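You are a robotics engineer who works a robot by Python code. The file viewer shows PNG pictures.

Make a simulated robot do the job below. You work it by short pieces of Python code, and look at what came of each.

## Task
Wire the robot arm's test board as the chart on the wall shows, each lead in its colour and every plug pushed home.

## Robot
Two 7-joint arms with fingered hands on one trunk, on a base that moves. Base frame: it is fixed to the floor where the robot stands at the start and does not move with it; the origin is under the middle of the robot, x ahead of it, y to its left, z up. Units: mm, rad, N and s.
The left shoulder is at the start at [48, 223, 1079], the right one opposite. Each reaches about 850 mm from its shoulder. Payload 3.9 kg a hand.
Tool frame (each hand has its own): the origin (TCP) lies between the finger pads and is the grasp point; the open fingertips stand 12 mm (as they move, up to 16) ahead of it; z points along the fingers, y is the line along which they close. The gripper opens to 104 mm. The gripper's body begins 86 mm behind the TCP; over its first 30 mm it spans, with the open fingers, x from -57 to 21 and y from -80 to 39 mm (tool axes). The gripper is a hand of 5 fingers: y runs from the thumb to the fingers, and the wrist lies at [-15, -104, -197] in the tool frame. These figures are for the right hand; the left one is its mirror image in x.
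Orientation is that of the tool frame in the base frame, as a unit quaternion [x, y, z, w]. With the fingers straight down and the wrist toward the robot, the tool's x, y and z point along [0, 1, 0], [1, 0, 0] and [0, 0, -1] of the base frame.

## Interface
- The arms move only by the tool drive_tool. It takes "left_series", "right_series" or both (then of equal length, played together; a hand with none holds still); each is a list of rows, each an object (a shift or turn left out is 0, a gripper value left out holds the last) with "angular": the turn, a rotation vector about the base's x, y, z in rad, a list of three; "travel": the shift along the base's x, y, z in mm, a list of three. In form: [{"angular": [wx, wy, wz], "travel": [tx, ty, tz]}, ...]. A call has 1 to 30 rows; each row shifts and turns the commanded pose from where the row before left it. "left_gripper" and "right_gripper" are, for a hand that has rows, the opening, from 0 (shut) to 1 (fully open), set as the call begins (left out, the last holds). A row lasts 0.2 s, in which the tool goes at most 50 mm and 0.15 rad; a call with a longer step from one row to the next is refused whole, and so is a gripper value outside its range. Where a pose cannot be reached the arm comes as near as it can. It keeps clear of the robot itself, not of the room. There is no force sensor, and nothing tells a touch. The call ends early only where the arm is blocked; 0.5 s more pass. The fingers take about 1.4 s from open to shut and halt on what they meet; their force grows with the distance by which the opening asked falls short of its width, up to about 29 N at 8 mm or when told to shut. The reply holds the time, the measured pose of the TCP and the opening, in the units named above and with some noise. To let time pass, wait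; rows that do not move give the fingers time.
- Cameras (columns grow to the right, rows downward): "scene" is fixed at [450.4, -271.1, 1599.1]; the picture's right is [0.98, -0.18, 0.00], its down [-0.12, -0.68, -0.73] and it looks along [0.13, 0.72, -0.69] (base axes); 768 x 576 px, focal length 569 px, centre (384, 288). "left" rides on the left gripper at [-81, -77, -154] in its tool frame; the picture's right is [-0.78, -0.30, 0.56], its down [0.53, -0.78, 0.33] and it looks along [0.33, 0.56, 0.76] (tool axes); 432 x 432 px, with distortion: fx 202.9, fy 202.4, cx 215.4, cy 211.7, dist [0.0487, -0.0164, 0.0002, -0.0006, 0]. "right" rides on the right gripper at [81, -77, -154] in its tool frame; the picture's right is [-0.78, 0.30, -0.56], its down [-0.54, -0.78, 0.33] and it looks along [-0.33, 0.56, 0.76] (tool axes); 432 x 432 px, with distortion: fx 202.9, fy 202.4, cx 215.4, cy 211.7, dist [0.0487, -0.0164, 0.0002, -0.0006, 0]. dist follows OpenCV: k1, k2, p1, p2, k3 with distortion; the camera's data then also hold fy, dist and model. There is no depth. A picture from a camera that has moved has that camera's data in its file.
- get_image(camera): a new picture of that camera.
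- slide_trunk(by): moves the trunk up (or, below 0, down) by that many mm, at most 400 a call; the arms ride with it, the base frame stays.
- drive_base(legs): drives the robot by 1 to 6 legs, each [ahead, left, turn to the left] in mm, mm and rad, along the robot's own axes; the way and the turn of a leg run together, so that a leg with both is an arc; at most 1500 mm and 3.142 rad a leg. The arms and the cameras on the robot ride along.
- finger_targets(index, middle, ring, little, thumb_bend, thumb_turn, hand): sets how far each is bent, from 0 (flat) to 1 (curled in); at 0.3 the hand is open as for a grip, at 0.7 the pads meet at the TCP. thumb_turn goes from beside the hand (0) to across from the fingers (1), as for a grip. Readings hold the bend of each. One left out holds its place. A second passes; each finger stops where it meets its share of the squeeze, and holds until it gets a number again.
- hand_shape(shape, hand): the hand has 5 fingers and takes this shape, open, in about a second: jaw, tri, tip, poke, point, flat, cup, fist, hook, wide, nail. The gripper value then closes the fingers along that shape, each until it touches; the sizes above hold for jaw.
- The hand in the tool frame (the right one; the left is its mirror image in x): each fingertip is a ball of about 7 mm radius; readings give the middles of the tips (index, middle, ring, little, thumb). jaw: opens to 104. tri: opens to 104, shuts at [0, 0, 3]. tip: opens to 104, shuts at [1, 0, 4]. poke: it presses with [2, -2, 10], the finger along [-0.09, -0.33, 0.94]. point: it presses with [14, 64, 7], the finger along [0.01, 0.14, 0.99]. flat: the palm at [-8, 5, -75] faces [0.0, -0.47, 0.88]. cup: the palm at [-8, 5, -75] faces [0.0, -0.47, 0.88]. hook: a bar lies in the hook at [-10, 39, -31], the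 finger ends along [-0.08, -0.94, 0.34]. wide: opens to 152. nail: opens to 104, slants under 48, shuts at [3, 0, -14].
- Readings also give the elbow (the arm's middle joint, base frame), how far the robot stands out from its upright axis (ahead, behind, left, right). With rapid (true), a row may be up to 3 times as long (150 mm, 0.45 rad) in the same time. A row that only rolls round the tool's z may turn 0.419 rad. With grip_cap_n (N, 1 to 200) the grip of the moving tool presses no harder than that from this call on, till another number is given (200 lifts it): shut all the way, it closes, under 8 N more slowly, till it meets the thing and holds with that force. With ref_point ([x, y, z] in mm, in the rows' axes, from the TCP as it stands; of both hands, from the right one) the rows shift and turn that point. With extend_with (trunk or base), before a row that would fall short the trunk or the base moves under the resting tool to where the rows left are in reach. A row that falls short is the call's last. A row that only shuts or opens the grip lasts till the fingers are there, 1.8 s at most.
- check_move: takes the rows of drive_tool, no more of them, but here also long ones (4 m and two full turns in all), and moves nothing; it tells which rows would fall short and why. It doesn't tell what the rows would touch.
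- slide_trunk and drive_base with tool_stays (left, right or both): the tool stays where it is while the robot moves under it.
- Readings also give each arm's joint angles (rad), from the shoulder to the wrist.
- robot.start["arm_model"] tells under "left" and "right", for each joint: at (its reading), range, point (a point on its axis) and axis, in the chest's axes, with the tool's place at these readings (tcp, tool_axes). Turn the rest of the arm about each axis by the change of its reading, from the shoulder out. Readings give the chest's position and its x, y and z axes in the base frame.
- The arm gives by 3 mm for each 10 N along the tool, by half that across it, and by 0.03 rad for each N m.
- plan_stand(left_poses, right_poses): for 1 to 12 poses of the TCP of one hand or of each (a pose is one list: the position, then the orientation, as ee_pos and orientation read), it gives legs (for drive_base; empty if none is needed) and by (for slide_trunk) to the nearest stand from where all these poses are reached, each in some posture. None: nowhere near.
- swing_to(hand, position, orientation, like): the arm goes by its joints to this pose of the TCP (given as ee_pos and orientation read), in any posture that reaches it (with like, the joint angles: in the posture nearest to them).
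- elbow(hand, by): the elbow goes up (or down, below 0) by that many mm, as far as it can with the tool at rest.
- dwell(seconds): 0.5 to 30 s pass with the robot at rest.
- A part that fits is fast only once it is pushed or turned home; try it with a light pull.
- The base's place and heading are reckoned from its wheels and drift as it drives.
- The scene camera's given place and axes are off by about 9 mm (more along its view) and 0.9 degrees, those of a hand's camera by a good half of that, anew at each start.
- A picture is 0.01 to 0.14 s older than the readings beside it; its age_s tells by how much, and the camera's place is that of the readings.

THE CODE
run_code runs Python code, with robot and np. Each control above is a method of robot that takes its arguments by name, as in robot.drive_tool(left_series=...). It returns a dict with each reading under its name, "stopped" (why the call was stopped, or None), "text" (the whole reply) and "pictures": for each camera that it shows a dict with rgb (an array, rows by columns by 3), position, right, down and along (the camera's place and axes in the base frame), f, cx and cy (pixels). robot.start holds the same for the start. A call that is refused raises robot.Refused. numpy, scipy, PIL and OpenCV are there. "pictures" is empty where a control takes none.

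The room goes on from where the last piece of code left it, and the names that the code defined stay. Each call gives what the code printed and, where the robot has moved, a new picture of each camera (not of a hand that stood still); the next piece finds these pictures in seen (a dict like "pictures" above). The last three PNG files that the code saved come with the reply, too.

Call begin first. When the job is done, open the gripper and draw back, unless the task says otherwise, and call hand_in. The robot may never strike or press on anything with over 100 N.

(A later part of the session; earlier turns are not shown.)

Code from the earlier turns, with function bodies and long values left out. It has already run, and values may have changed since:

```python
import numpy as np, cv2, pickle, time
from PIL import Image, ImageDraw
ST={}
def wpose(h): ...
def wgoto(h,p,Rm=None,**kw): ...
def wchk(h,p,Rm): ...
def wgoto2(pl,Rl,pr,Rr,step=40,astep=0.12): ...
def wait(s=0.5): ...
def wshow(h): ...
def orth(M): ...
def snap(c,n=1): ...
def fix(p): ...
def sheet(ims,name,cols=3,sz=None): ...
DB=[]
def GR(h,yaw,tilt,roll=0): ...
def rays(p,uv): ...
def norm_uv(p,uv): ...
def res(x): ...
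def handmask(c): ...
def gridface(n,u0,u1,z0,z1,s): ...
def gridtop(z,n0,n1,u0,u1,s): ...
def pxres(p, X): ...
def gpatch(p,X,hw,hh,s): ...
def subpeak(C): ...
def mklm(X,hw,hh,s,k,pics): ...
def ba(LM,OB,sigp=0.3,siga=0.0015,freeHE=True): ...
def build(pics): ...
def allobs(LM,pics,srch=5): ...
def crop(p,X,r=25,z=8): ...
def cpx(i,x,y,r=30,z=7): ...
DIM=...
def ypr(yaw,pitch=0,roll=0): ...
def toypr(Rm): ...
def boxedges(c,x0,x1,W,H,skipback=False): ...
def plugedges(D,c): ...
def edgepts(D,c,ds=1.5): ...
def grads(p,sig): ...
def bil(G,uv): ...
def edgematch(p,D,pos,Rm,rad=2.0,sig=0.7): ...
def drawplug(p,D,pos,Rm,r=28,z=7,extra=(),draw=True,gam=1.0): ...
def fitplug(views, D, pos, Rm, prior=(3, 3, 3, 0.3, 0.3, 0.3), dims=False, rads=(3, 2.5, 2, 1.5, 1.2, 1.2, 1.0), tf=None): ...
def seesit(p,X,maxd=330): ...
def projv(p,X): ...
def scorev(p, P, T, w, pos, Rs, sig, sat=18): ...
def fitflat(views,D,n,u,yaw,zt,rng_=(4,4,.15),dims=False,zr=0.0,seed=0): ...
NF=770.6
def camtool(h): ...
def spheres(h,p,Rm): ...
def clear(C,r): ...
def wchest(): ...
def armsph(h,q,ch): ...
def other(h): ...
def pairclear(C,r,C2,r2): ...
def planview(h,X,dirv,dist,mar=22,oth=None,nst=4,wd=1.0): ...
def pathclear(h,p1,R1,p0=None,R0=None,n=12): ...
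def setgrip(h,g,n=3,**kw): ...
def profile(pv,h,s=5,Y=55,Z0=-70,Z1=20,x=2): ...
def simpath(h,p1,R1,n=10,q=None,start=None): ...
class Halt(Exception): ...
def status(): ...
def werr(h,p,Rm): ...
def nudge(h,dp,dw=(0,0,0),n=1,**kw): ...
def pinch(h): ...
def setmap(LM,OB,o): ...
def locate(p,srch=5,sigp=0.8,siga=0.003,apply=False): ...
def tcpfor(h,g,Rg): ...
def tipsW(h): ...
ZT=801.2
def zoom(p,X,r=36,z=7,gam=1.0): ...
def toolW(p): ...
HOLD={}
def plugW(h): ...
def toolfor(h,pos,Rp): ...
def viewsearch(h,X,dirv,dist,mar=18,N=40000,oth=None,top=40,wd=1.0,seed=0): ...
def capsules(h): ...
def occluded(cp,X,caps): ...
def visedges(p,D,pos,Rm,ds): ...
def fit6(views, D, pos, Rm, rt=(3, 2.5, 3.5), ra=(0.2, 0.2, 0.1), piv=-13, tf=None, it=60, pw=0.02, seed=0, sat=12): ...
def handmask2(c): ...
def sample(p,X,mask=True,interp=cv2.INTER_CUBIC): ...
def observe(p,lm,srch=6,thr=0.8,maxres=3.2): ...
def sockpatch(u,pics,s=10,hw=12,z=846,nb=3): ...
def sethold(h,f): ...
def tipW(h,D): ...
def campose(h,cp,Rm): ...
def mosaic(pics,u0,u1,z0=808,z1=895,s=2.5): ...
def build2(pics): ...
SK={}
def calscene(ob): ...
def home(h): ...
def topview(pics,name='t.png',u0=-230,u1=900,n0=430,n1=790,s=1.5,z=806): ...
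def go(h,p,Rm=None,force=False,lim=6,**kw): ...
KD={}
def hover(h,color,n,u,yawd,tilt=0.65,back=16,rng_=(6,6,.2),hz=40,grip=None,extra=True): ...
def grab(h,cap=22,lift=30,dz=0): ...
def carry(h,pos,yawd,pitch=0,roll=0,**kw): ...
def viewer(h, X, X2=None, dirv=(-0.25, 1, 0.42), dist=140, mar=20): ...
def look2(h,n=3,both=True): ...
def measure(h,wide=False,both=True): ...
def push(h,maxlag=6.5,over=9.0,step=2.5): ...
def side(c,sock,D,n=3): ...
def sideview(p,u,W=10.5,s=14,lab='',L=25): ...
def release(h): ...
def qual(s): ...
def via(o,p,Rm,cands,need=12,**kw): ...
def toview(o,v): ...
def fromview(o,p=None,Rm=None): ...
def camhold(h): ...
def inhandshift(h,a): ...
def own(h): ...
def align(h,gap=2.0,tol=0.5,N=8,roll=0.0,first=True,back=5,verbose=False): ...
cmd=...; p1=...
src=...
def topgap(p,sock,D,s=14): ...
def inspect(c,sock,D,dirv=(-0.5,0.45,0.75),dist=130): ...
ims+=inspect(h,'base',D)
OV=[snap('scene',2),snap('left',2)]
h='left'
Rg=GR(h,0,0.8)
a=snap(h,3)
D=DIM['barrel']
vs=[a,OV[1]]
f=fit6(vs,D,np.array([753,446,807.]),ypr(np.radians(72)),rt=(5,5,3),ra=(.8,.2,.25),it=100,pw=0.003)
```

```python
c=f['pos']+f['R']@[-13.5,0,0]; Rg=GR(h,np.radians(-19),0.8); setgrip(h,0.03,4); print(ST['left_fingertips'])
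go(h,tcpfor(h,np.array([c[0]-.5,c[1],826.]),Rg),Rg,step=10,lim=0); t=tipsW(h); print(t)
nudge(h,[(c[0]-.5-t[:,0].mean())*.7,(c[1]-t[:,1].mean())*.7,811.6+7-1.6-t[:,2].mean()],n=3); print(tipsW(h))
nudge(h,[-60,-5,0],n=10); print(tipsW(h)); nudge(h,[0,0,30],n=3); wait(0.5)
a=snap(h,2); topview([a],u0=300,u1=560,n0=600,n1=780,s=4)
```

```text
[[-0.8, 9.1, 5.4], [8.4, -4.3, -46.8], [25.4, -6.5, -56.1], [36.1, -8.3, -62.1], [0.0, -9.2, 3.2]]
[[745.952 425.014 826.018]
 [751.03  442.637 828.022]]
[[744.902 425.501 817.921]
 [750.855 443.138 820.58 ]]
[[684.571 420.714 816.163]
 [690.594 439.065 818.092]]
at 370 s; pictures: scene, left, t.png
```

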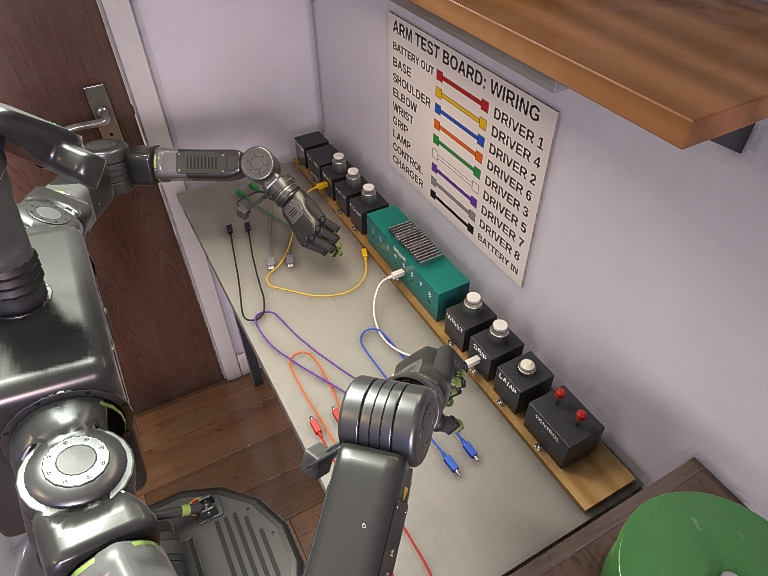

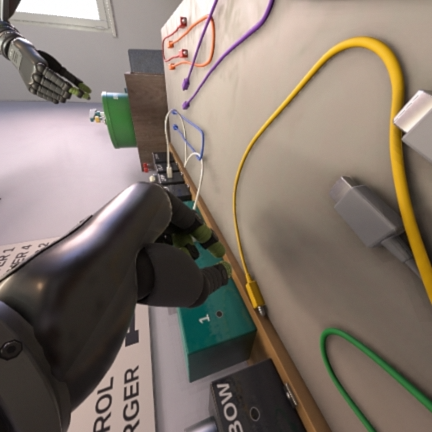

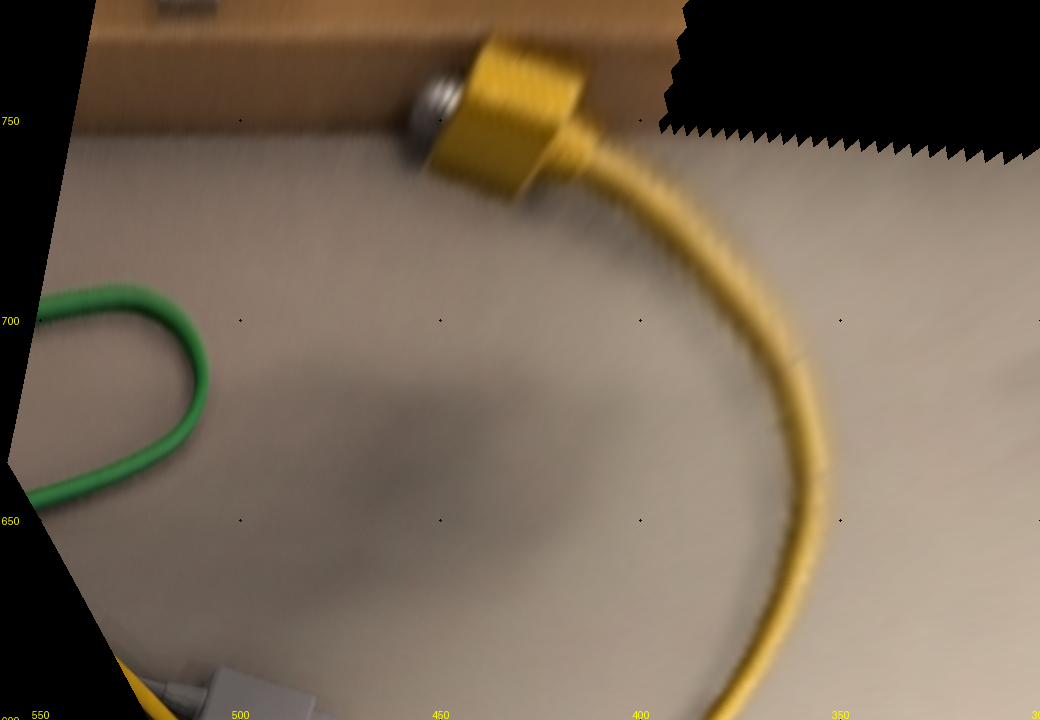

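```python
Rg=GR(h,0,0.8)
go(h,tcpfor(h,np.array([749.5,396,830.]),Rg),Rg,step=20,lim=0); t=tipsW(h); print(t)
nudge(h,[(749.5-t[:,0].mean())*.7,(396-t[:,1].mean())*.7,ZT+7.0-t[:,2].min()],n=4); print(tipsW(h))
nudge(h,[-75,10,0],n=10); print(tipsW(h)); nudge(h,[5,0,45],n=3); go(h,tcpfor(h,np.array([700,430,890.]),GR(h,0.5,0.6)),GR(h,0.5,0.6)); wait(0.5)
a=snap(h,2); topview([a],u0=300,u1=560,n0=600,n1=780,s=4)
```

```text
[[748.095 386.56  828.504]
 [747.926 405.863 830.522]]
[[748.336 385.338 810.886]
 [749.942 404.631 814.542]]
[[674.631 395.745 808.497]
 [675.265 413.644 810.75 ]]
at 378 s; pictures: scene, left, t.png
```

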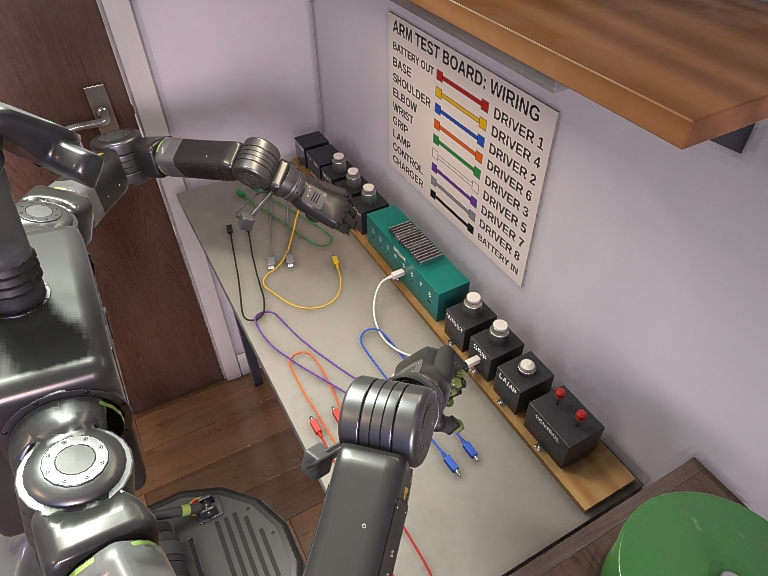

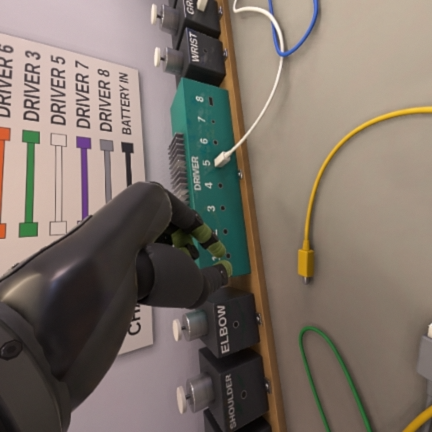

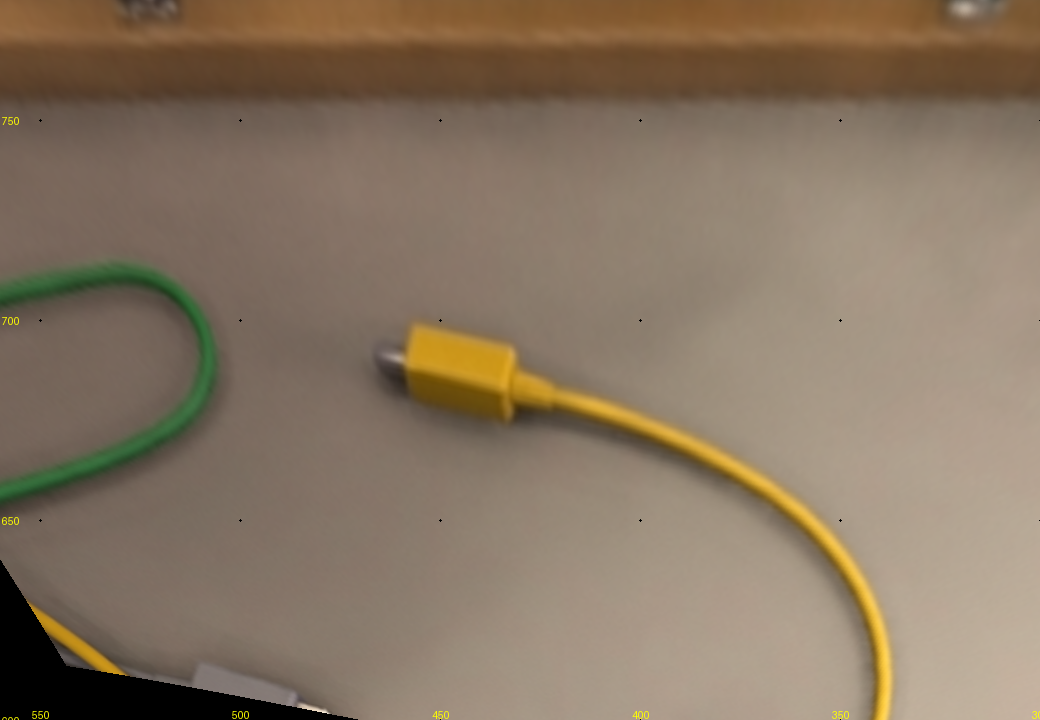

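```python
ims=[hover(h,'yellow',690,457.5,77,tilt=0.65)]
ims.append(grab(h)); 
carry(h,[690,400,930],30); carry(h,[735,170,950],-10); wait(0.5); status()
OV=[snap('scene',2),snap('right',2)]; sheet(ims,'g.png')
```

```text
seen [688.6 454.8 806.4] 76.7 score 0.33
tips [[701.7, 434.3, 807.1], [666.7, 442.5, 807.7]] want [684.9 439.2 806.4]
closed 6.5 5.7 [[693.9, 435.1, 808.1], [675.4, 439.5, 810.4]]
lifted 5.7 [-1.4, 9.5, 3.9] [0.6, -10.6, 2.7]
left [717.  172.  955.4] q [ 1.51  0.5  -1.16  1.72  1.35 -1.01 -0.79] elb [ 496.  550. 1026.] w 5.7 clr hand 89 arm 155
right [ 600.3 -101.3 1008.9] q [ 1.42  1.43 -0.87  2.2   1.65 -1.08 -0.68] elb [ 259. -360. 1074.] w 18.7 clr hand 139 arm 219
at 395 s; pictures: scene, left, g.png
```

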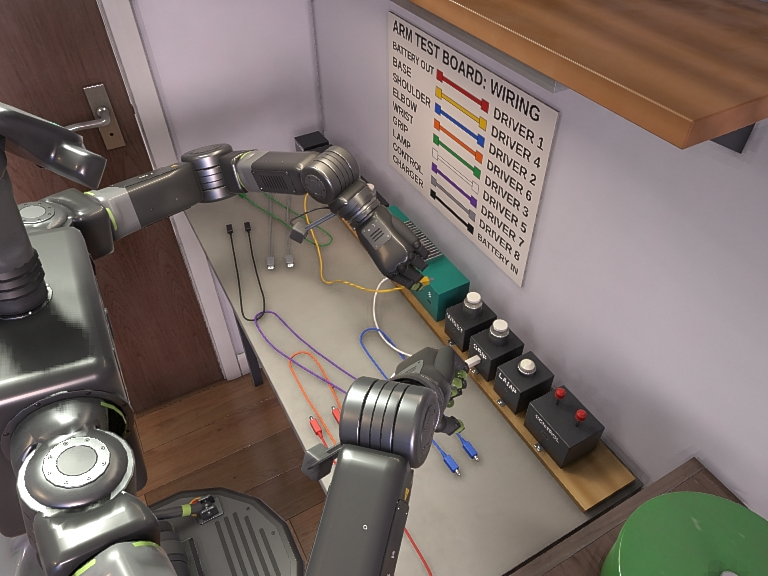

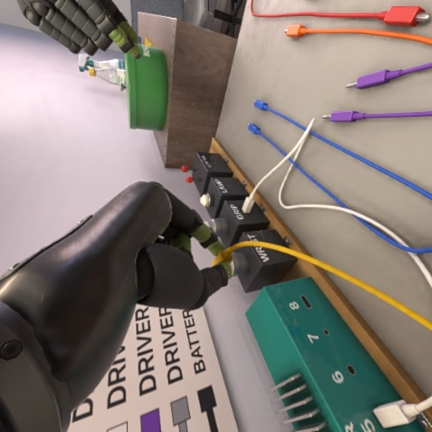

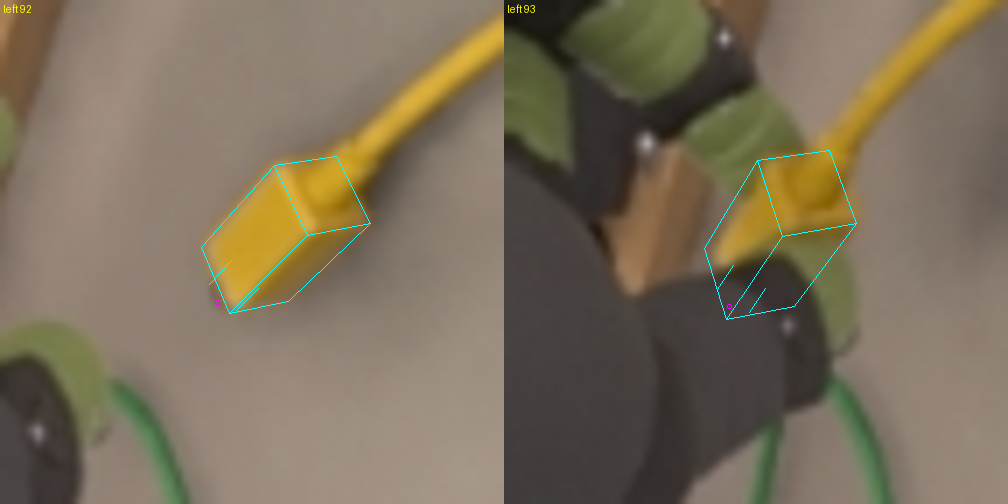

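```python
src=r'''
def stage(h,sock,dirv=(-0.25,1,0.48),wide=True):
    KD[h]['sock']=sock; S_=SK[sock]; D=KD[h]['D']
    carry(h,S_-[D['P']+45,0,-22],0); carry(h,S_-[D['P']+22,0,0],0,step=12)
    v=viewer(h,S_-[D['P']+8,0,0],S_+[4,0,0],dirv=dirv); toview(other(h),v)
    carry(h,S_-[D['P']+11,0,0],0,step=8,lim=0); ims=measure(h,wide=wide); status(); return ims
'''
open('h18.py','w').write(src); exec(src)
ims=stage(h,'d4'); sheet(ims,'g.png')
```

```text
{'p': array([838.375, 319.47 , 976.001]), 'dir': array([-0.2 , -0.91,  0.35]), 'dist': 171, 'ytr': array([0.54, 1.33, 0.37]), 'uv': (51, 114), 'cost': np.float64(3.1)}
left loc (6, 1.7, 0.12); right loc (16, 1.65, 0.09); tip [763.3 337.8 847.9] ypr [1.9 4.  2.8] score 0.468 moved [ 3.6 -0.1  2.1] tilt 0.65
left [732.3 337.9 851.7] q [ 1.26  0.88 -1.15  1.8   1.36 -0.81 -0.97] elb [408. 652. 984.] w 5.7 clr hand 27 arm 119
right [840.6 322.5 974.3] q [ 1.2   0.06 -0.77  1.04  1.94 -0.64 -2.26] elb [495. -40. 927.] w 18.7 clr hand 31 arm 55
at 405 s; pictures: scene, right, left, g.png
```

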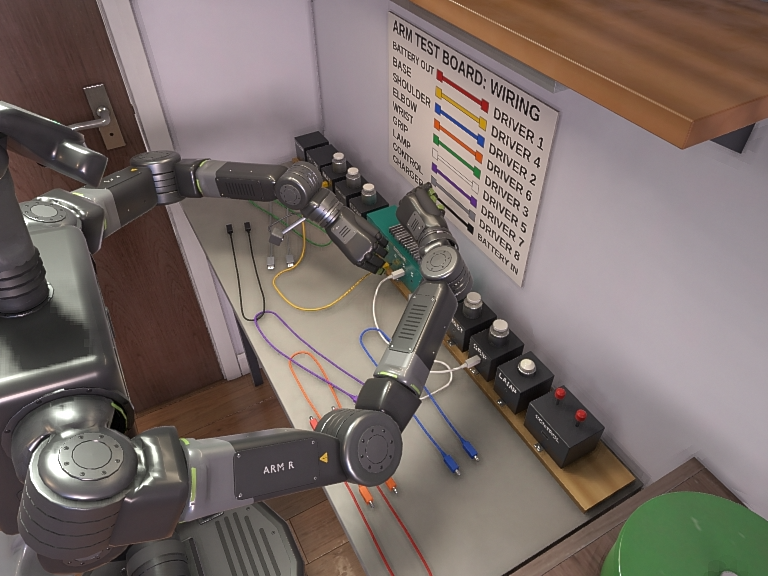

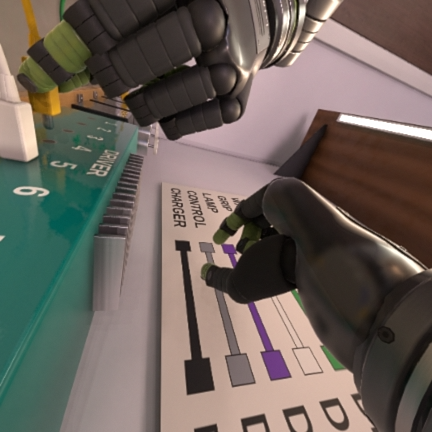

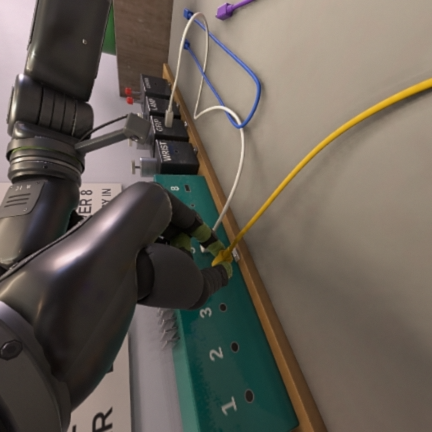

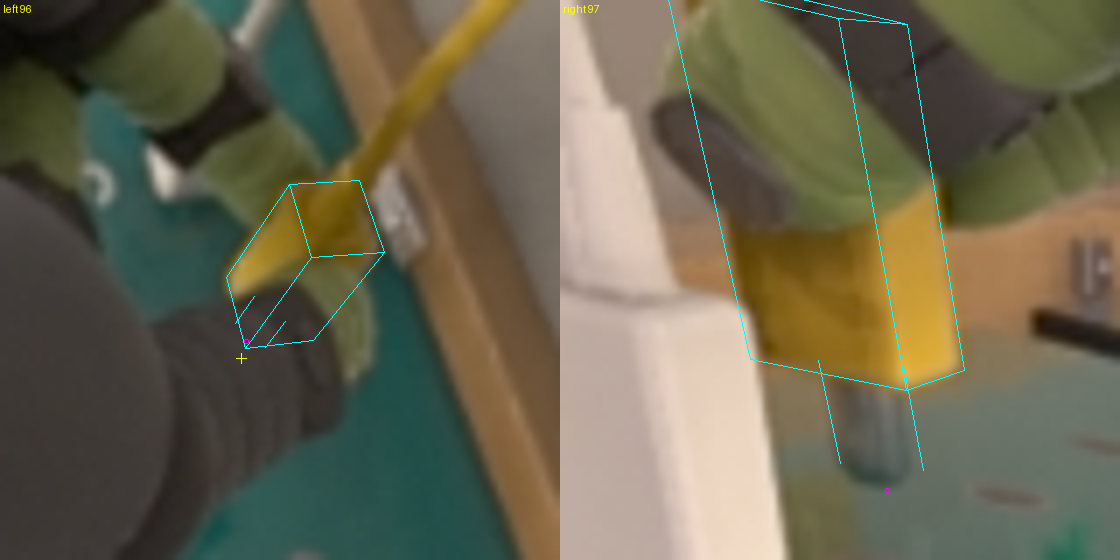

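```python
src=r'''
def push(h,step=2.5,maxlag=8.5):
    D=KD[h]['D']; p0=plugW(h)[0]; cmd=p0[0]; log=[]; ok=False
    while True:
        nudge(h,[step,0,0]); cmd+=step; p1=plugW(h)[0]; lag=cmd-p1[0]; x=p1[0]-NF; log.append((round(float(x),1),round(float(lag),1)))
        if x<-D['P']+4 and lag>4.5: break
        if x>0: step=2.0
        if lag>maxlag or x>7: ok=x>-1; break
    KD[h]['lag']=lag; print('push',ok,log,'lat',(p1-SK[KD[h]['sock']])[1:].round(1),ST[h+'_fingertips'][0],ST[h+'_fingertips'][4]); return ok
def gapfit(vs,sock,D):
    f=fit6(vs,D,SK[sock],ypr(0),rt=(5,.3,.3),ra=(.3,.06,.06),piv=0,pw=0.003); print(sock,'gap %.1f'%(NF-f['pos'][0]),np.degrees(toypr(f['R'])).round(1),f['score'])
def finish(h):
    D=KD[h]['D']; sock=KD[h]['sock']; o=other(h)
    align(h,gap=3); ims=measure(h); align(h,gap=2,first=False); ok=push(h); ims.append(side(o,sock,D))
    if ok:
        release(h); ims.append(side(o,sock,D)); gapfit([DB[-1]],sock,D)
    sheet(ims,'g.png',2); return ok
'''
open('h19.py','w').write(src); exec(src)
finish(h)
```

```text
align [[0.1, -2.3, 1.7], [0.6, 0.9, 0.2], [-0.1, -0.1, -0.6], [0.9, 0.7, -0.2], [-1.0, -1.8, 0.5], [0.6, 0.7, 0.5], [1.2, -0.1, 1.2], [-0.7, 0.9, -1.4], [-0.3, -0.7, -0.1]] [ 0.   0.  -0.1]
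left loc (4, 0.52, 0.05); right loc (16, 1.63, 0.09); tip [766.5 337.7 845.5] ypr [ 0.2 -1.4 -0.2] score 0.426 moved [-0.8  1.  -1.1] tilt 0.58
align [[-2.1, 0.2, -0.9], [-1.0, -0.3, 0.2]] [ 0.2 -1.4 -0.2]
push True [(-10.2, -0.3), (-6.8, -1.2), (-6.1, 0.6), (-3.8, 0.8), (-3.8, 3.3), (-2.4, 4.5), (-2.2, 6.7), (0.0, 7.0), (0.6, 8.5), (3.6, 7.4), (5.1, 7.9), (6.1, 8.9)] lat [-3.  -0.8] [-1.2, 10.5, 3.3] [-9.5, -8.8, 0.8]
d4 gap 5.1 [  1.    1.7 -18.2] 0.422
at 436 s; pictures: scene, left, g.png
```

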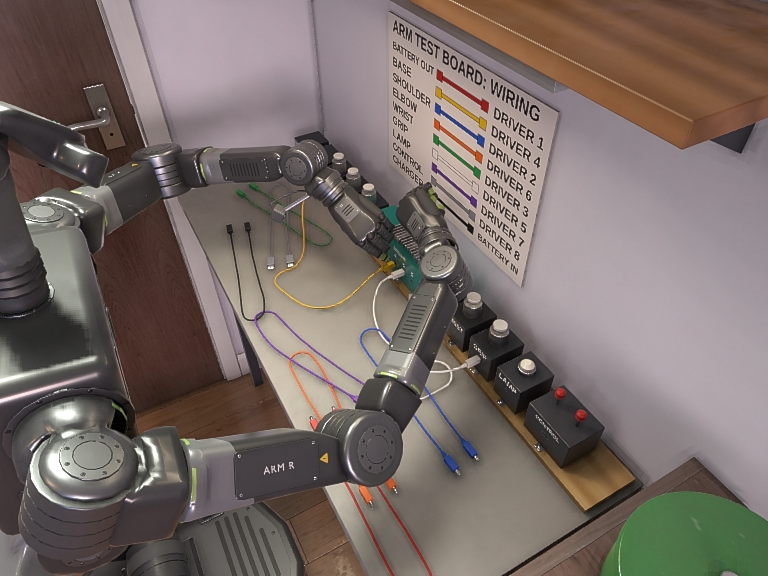

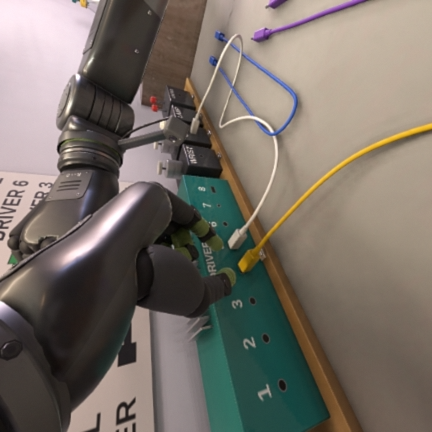

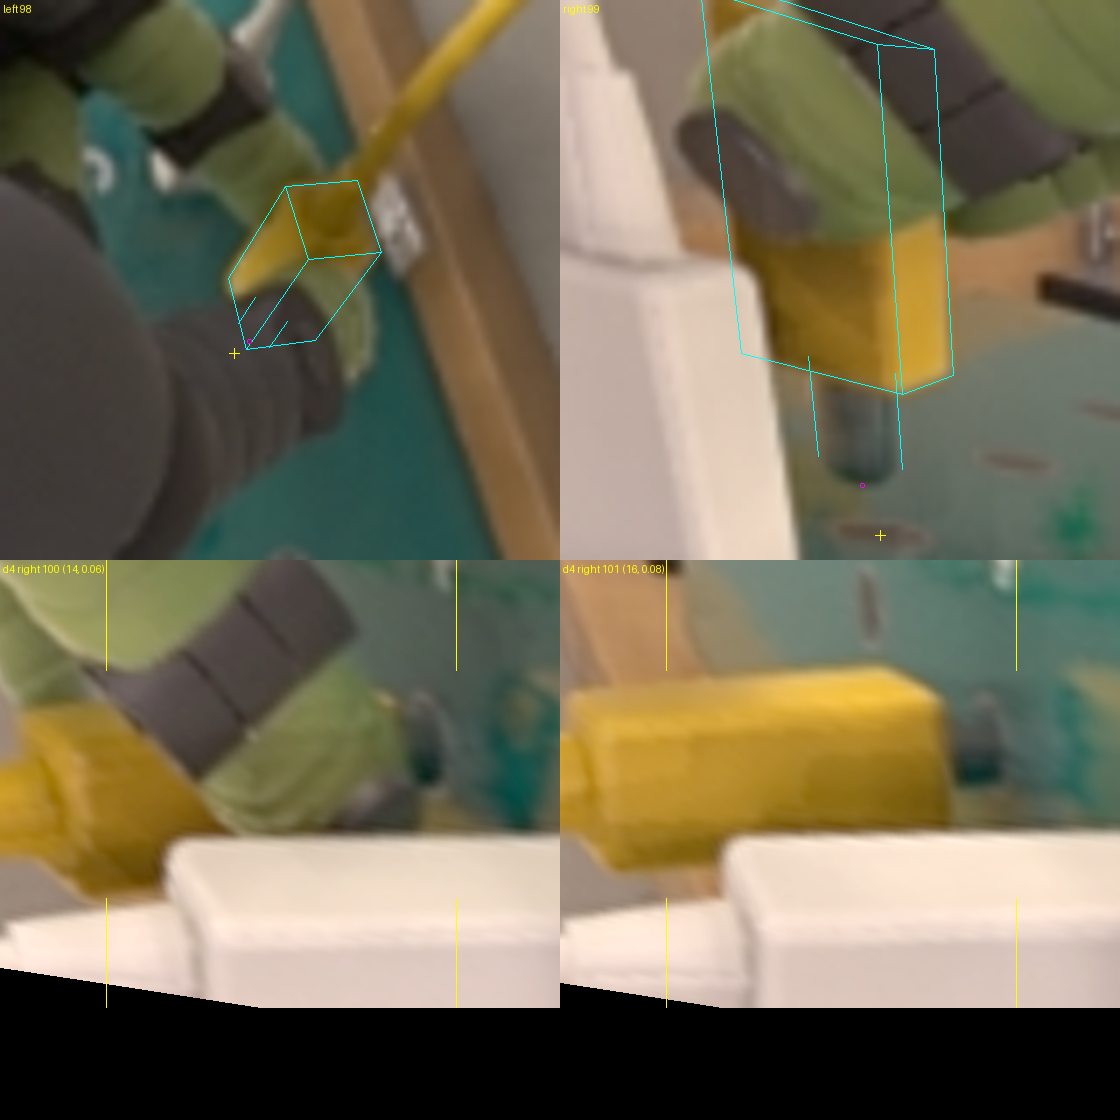

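```python
D=DIM['barrel']; vs=look2(h)
f=fit6(vs,D,SK['d4']-[5,0,0],ypr(0),rt=(2,1.5,1.5),ra=(.5,.15,.2),piv=0,pw=0.003,it=90); print(f['pos']-SK['d4'],np.degrees(toypr(f['R'])),f['score'])
sheet([drawplug(p,D,f['pos'],f['R'],r=40,z=7,draw=dr,gam=.8) for dr in (0,1) for p in vs],'g.png',2)
```

```text
left loc (10, 0.57, 0.08); right loc (16, 0.58, 0.08); [-5.362 -0.953  0.468] [  2.217   1.305 -18.188] 0.427
at 436 s; pictures: g.png
```

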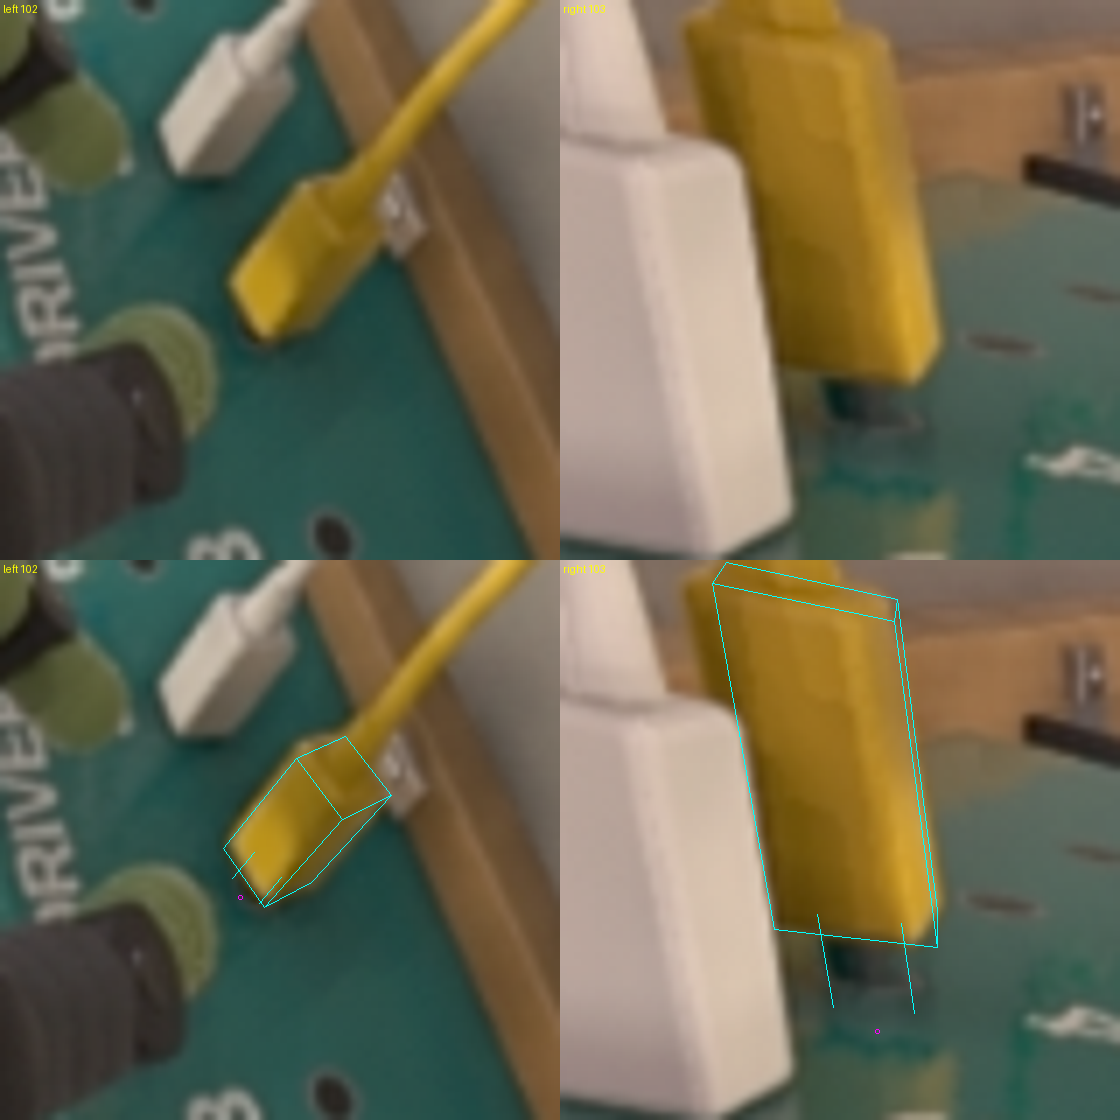

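```python
src=r'''
def push(h,step=2.5,maxlag=8.5,verbose=True):
    D=KD[h]['D']; p0=plugW(h)[0]; cmd=p0[0]; log=[]; ok=False; Rm=wpose(h)[1]; pc0=pinch(h); comp=np.zeros(3); last=[]
    while True:
        d=-(Rm@(pinch(h)-pc0)); d[0]=0; d=np.clip(d,-4,4); nudge(h,np.array([step,0,0])+(d-comp)); comp=d; cmd+=step
        p1=plugW(h)[0]; lag=cmd-p1[0]; df=Rm@(pinch(h)-pc0); x=p1[0]+df[0]-NF; log.append((round(float(x),1),round(float(lag),1),round(float(df[0]),1),round(float(df[2]),1)))
        if x<-D['P']+3.5 and lag>4.5: break
        if x>-1: step=2.0
        if df[0]<-5.5: break
        if lag>maxlag or x>6: ok=x>-1.5; break
    KD[h]['lag']=lag; print('push',ok,'(x,lag,finger n,z)',log,'lat',(p1+df-SK[KD[h]['sock']])[1:].round(1),ST[h+'_fingertips'][0],ST[h+'_fingertips'][4]); return ok
def regrip(h,shoulder,tilt=0.7,back=18,dz=0.0,du=0,cap=29):
    D=KD[h]['D']; g=np.array(shoulder,float)+[-back,du,dz]; Rg=GR(h,0,tilt); setgrip(h,(D['W']+7)/104,3)
    go(h,tcpfor(h,g+[-8,0,24],Rg),Rg,lim=0); go(h,tcpfor(h,g+[0,0,9],Rg),Rg,step=8,lim=-5)
    t=tipsW(h).mean(0); nudge(h,(g-t)*[.7,.7,1],n=3); print('tips',tipsW(h).round(1).tolist(),'want',g.round(1))
    setgrip(h,0.0,6,grip_cap_n=10); setgrip(h,0.0,3,grip_cap_n=cap); print('closed',tipsW(h).round(1).tolist())
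    p,Rm=wpose(h); HOLD[h]=[Rm.T@(np.array(shoulder,float)-p),Rm.T@ypr(0)]; KD[h]['back']=back
'''
open('h20.py','w').write(src); exec(src)
regrip(h,SK['d4']-[5.2,0,0],dz=-0.3,du=-0.7); ims=[side('right','d4',D)]
nudge(h,[0,0,1.0]); ims.append(side('right','d4',D))
ok=push(h); ims.append(side('right','d4',D)); sheet(ims,'g.png')
```

```text
tips [[746.9, 321.9, 843.8], [747.2, 354.6, 845.5]] want [747.4 336.9 846.1]
closed [[747.5, 328.0, 845.9], [747.2, 347.7, 846.7]]
push True (x,lag,finger n,z) [(-5.9, 3.3, 0.0, 0.0), (-4.3, 4.0, -0.2, -0.2), (-4.2, 6.4, -0.2, -0.2), (-0.5, 4.6, -0.7, -0.4), (-0.3, 6.4, -0.7, -0.4), (1.5, 6.9, -0.4, -1.3), (2.5, 8.3, -0.1, -2.2), (3.2, 8.8, -0.9, -1.8)] lat [-2.2  1.1] [-1.2, 8.2, 4.6] [-3.6, -9.9, 1.9]
at 447 s; pictures: scene, left, g.png
```

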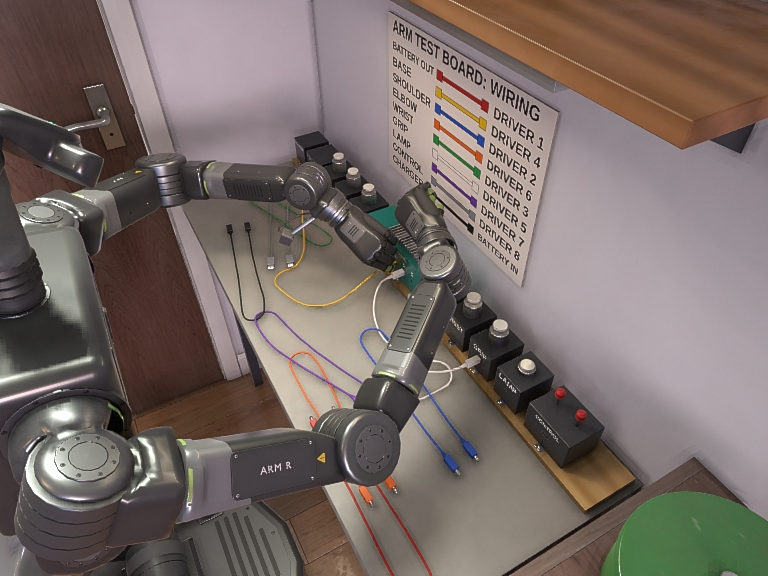

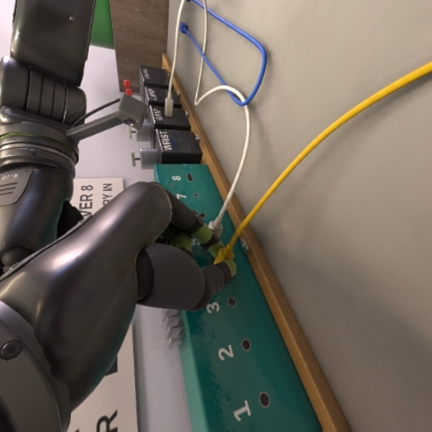

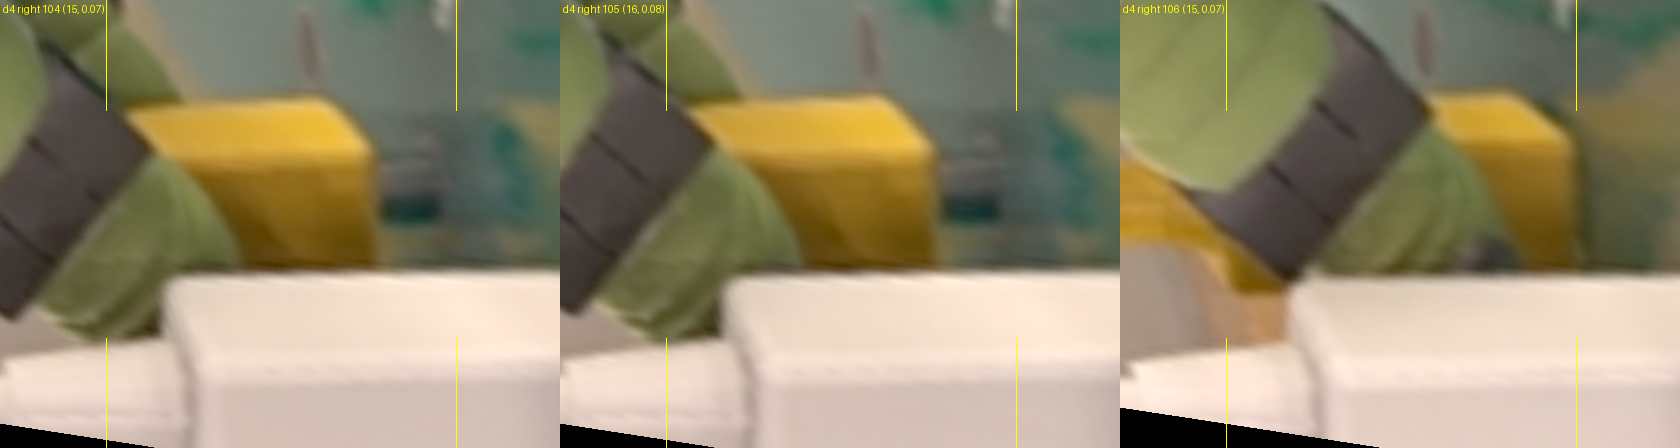

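```python
release(h); ims=[side('right','d4',D)]; gapfit([DB[-1]],'d4',D); sheet(ims,'g.png')
fromview('right',[600,-110,1010],GR('right',-0.3,0.6)); home('left'); wait(0.5); status()
OV=[snap('scene',2),snap('left',2)]; topview(OV,u0=0,u1=880,s=1.9)
```

```text
d4 gap -0.1 [-1.5  1.4 -3.1] 0.434
left [ 600.7  469.2 1009.3] q [ 1.49  1.38 -0.92  2.15  1.67 -1.17 -0.58] elb [ 284.  728. 1072.] w 17.0 clr hand 123 arm 55
right [ 596.9 -109.5 1011.2] q [ 1.46  1.46 -0.92  2.18  1.68 -1.07 -0.72] elb [ 254. -358. 1077.] w 18.7 clr hand 140 arm 221
at 459 s; pictures: scene, right, left, g.png, t.png
```

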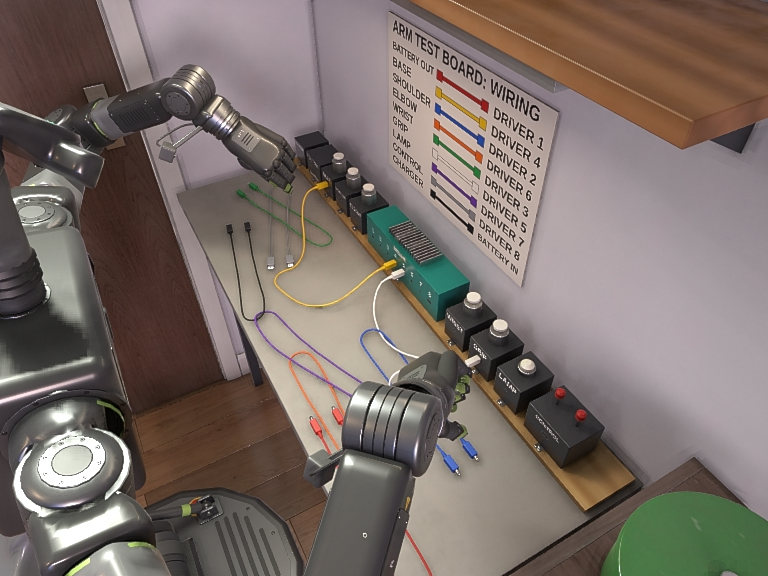

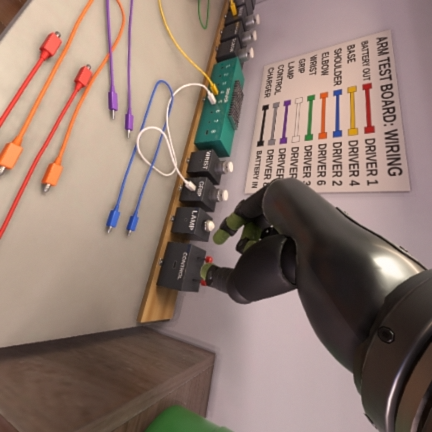

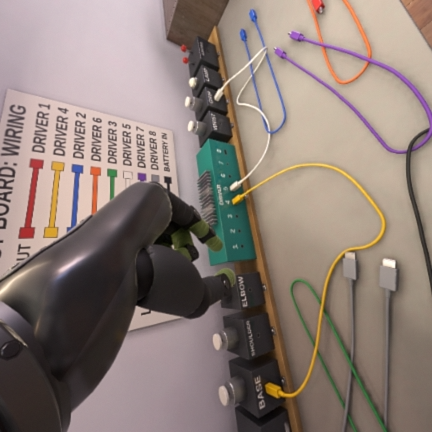

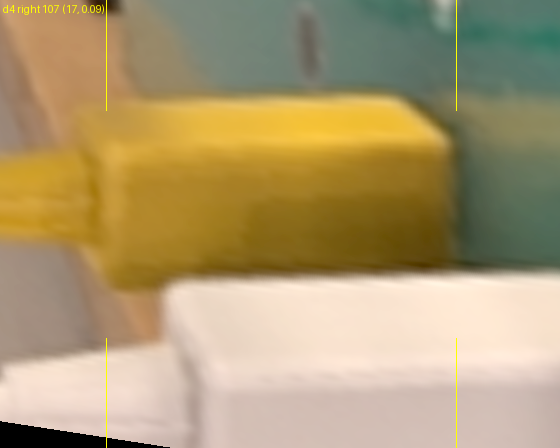

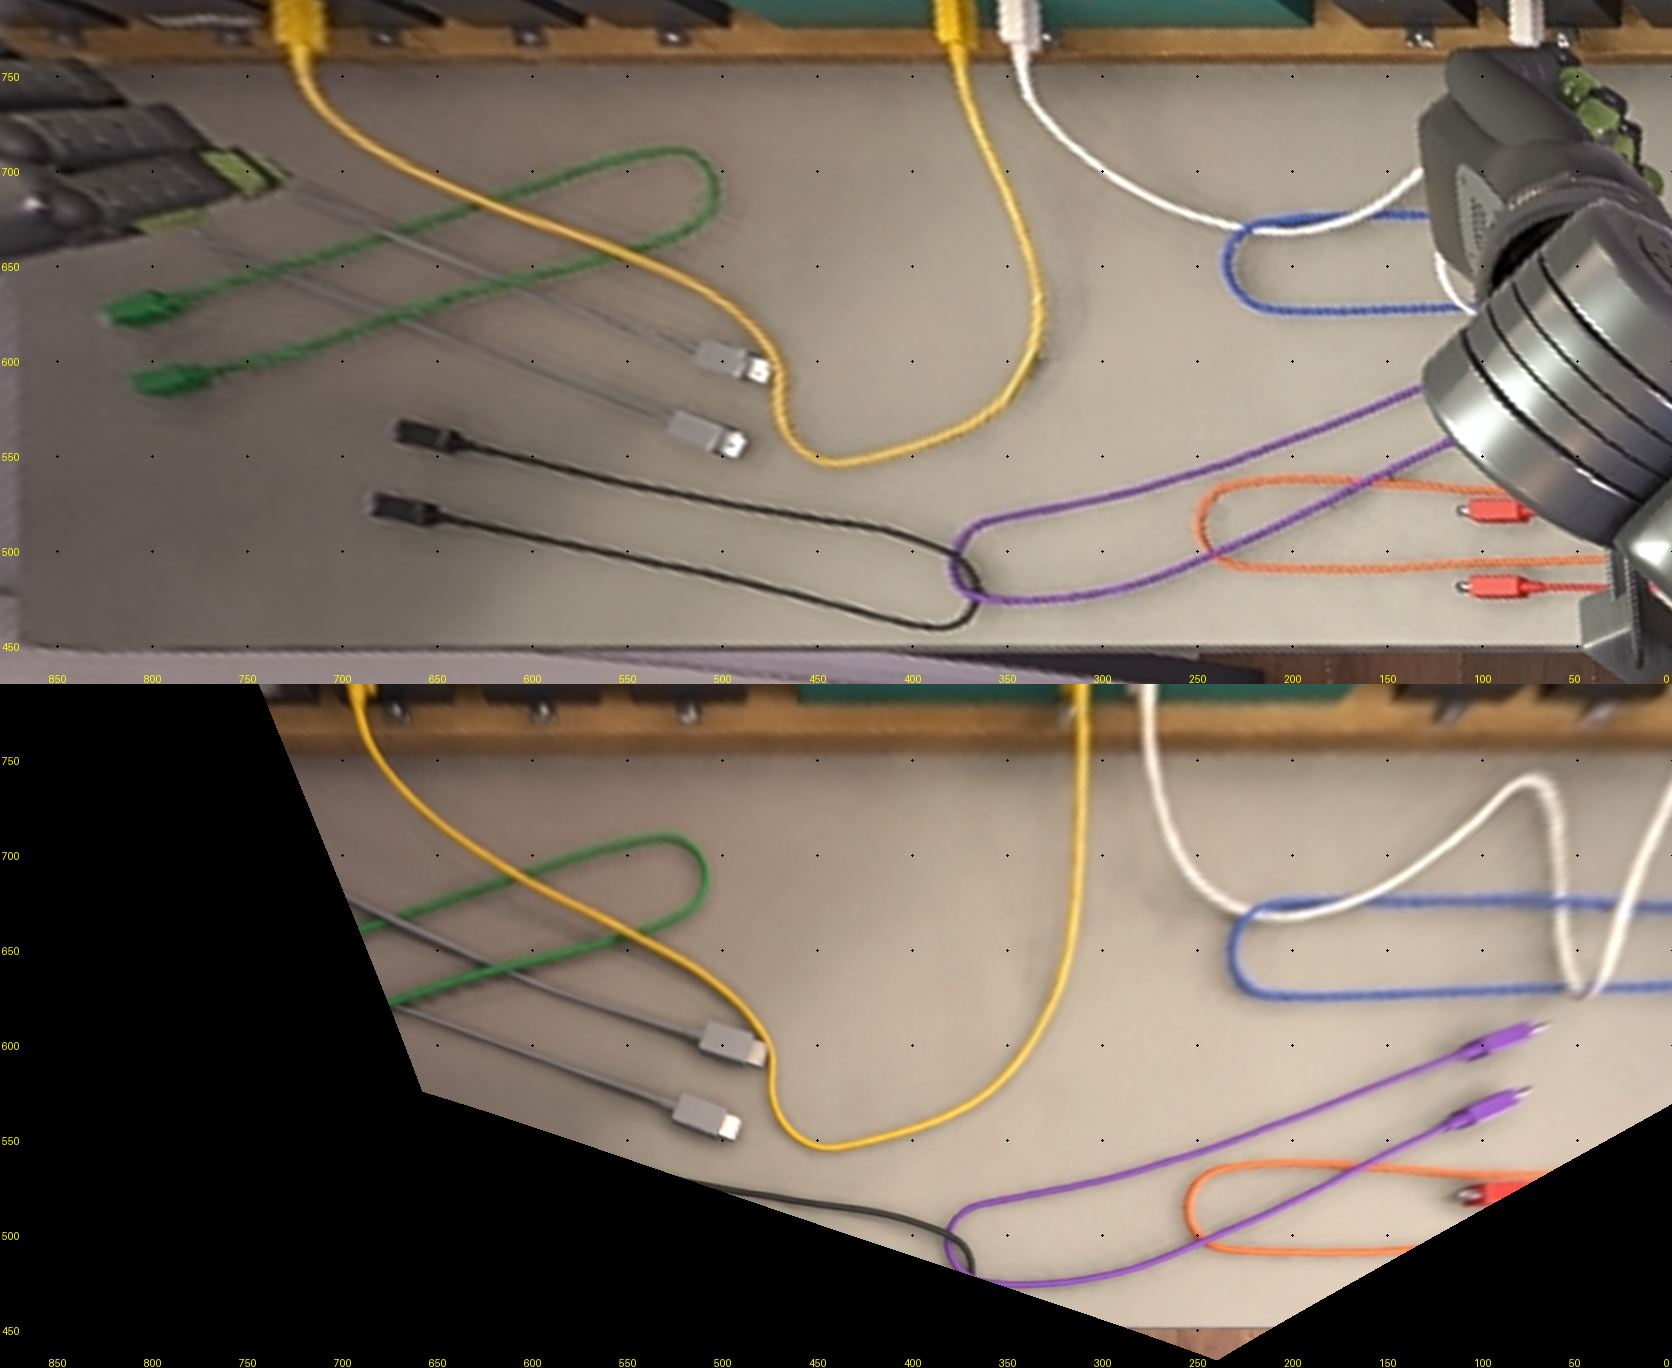

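```python
go('left',[620,640,1010],GR('left',0.7,0.5))
h='right'
ims=[hover(h,'purple',571,88,-65,tilt=0.65)]; status()
ims.append(grab(h,cap=27)); sheet(ims,'g.png')
q=None; st=None
for pos,yw,pt in (([540,200,950],-40,0.2),([510,330,1100],-20,0.6),([500,380,1300],-10,1.0),([500,380,1470],-10,1.2)):
    T=toolfor(h,pos,ypr(np.radians(yw),pt)); s=simpath(h,*T,q=q,start=st); q=s['q']; st=T; print(pos,s)
```

```text
seen [568.1  86.9 806.2] -66.7 score 0.26
left [ 620.7  641.1 1008. ] q [ 1.4   1.6  -0.91  1.9   1.68 -1.1  -0.71] elb [ 213.  737. 1089.] w 17.0 clr hand 123 arm 43
right [564.2 104.6 850. ] q [ 1.79  0.31 -1.88  2.28  0.74 -1.84  1.3 ] elb [ 511. -119. 1100.] w 18.7 clr hand 50 arm 154
tips [[578.7, 108.1, 808.2], [546.1, 93.9, 809.1]] want [561.8 101.6 806.2]
closed 4.1 3.1 [[572.2, 105.4, 807.4], [555.4, 100.1, 810.9]]
lifted 4.1 [1.2, 10.3, 3.9] [1.1, -8.7, 3.0]
[540, 200, 950] {'hand': 50, 'tips': 40, 'arm': 94, 'pair': 257, 'err': 0.0, 'q': array([ 2.094,  0.01 , -1.727,  2.294,  0.936, -1.799,  1.098])}
[510, 330, 1100] {'hand': 162, 'tips': 156, 'arm': 78, 'pair': 170, 'err': 0.0, 'q': array([ 2.408, -0.243, -1.505,  2.067,  0.937, -1.747,  0.673])}
[500, 380, 1300] {'hand': 118, 'tips': 106, 'arm': 93, 'pair': 165, 'err': 0.0, 'q': array([ 2.666, -0.159, -1.366,  1.844,  0.848, -1.528,  0.187])}
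[500, 380, 1470] {'hand': 101, 'tips': 91, 'arm': 140, 'pair': 186, 'err': 0.0, 'q': array([ 2.803, -0.111, -1.294,  1.487,  0.881, -1.313, -0.221])}
at 474 s; pictures: scene, right, left, g.png
```

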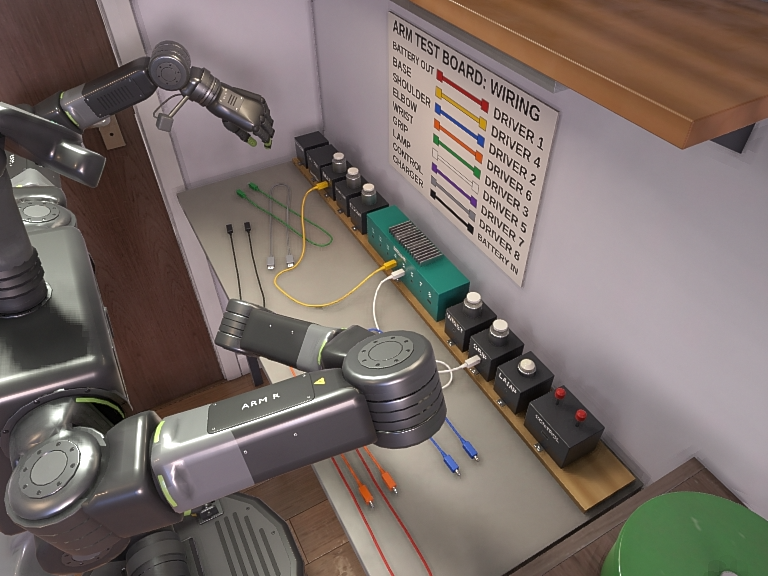

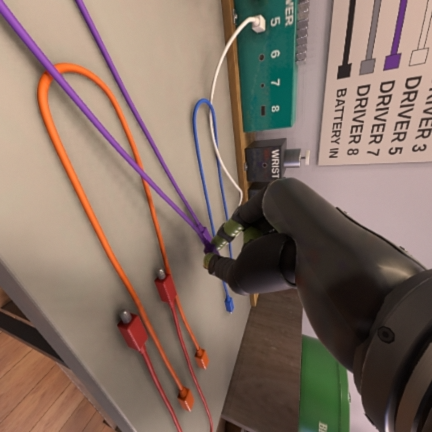

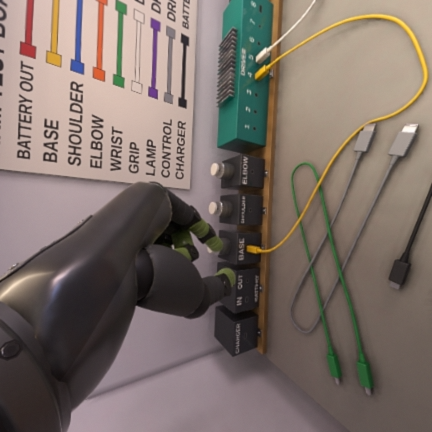

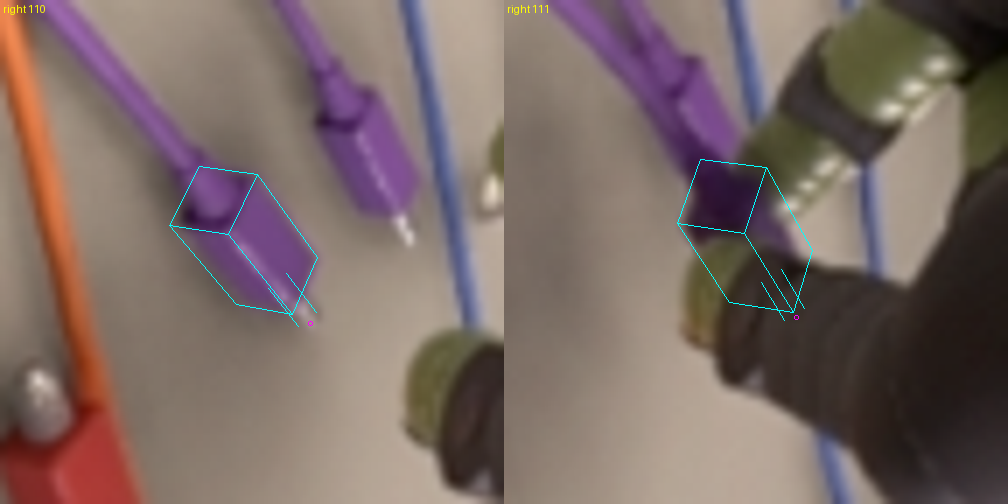

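```python
go('left',[660,600,960],GR('left',0.0,0.15)); ims=[]
for pos,yw,pt in (([545,170,950],-45,0.3),([515,320,1090],-20,0.7),([505,370,1230],-10,1.0)):
    carry(h,pos,yw,pt,step=25); wait(0.5); ims.append(snap('left')['rgb']); status()
sheet(ims,'g.png',sz=600)
```

```text
left [659.2 600.6 960. ] q [ 1.53  1.14 -1.02  1.25  2.01 -1.7  -1.41] elb [ 356.  701. 1060.] w 17.0 clr hand 121 arm 83
right [530.6 183.7 949.9] q [ 2.19 -0.02 -1.83  2.32  0.98 -1.83  1.21] elb [ 493.  -13. 1223.] w 4.5 clr hand 145 arm 80
Traceback (most recent call last):
  File "code62", line 4, in <module>
    carry(h,pos,yw,pt,step=25); wait(0.5); ims.append(snap('left')['rgb']); status()
    ~~~~~^^^^^^^^^^^^^^^^^^^^^
Halt: short by 97: time: 480.0
left_ee_pos: [426.5, 783.3, 960.0]
left_orientation: [0.983, 0.164, 0.075, -0.012]
left_width: 17.0
left_shape: tip
left_bend: [0.62, 0.93, 0.95, 0.96, 0.62, 1.0]
left_fingertips: [[-0.5, 15.4, 4.4], [9.0, -3.9, -46.9], [24.9, -7.6, -54.5], [35.7, -8.1, -62.3], [0.4, -16.8, 2.9]]
left_joint angles: [1.534, 1.14, -1.016, 1.25, 2.009, -1.696, -1.405]
left_elbow: [108.0, 777.8, 1059.9]
ri
at 480 s; pictures: scene, right, left
```

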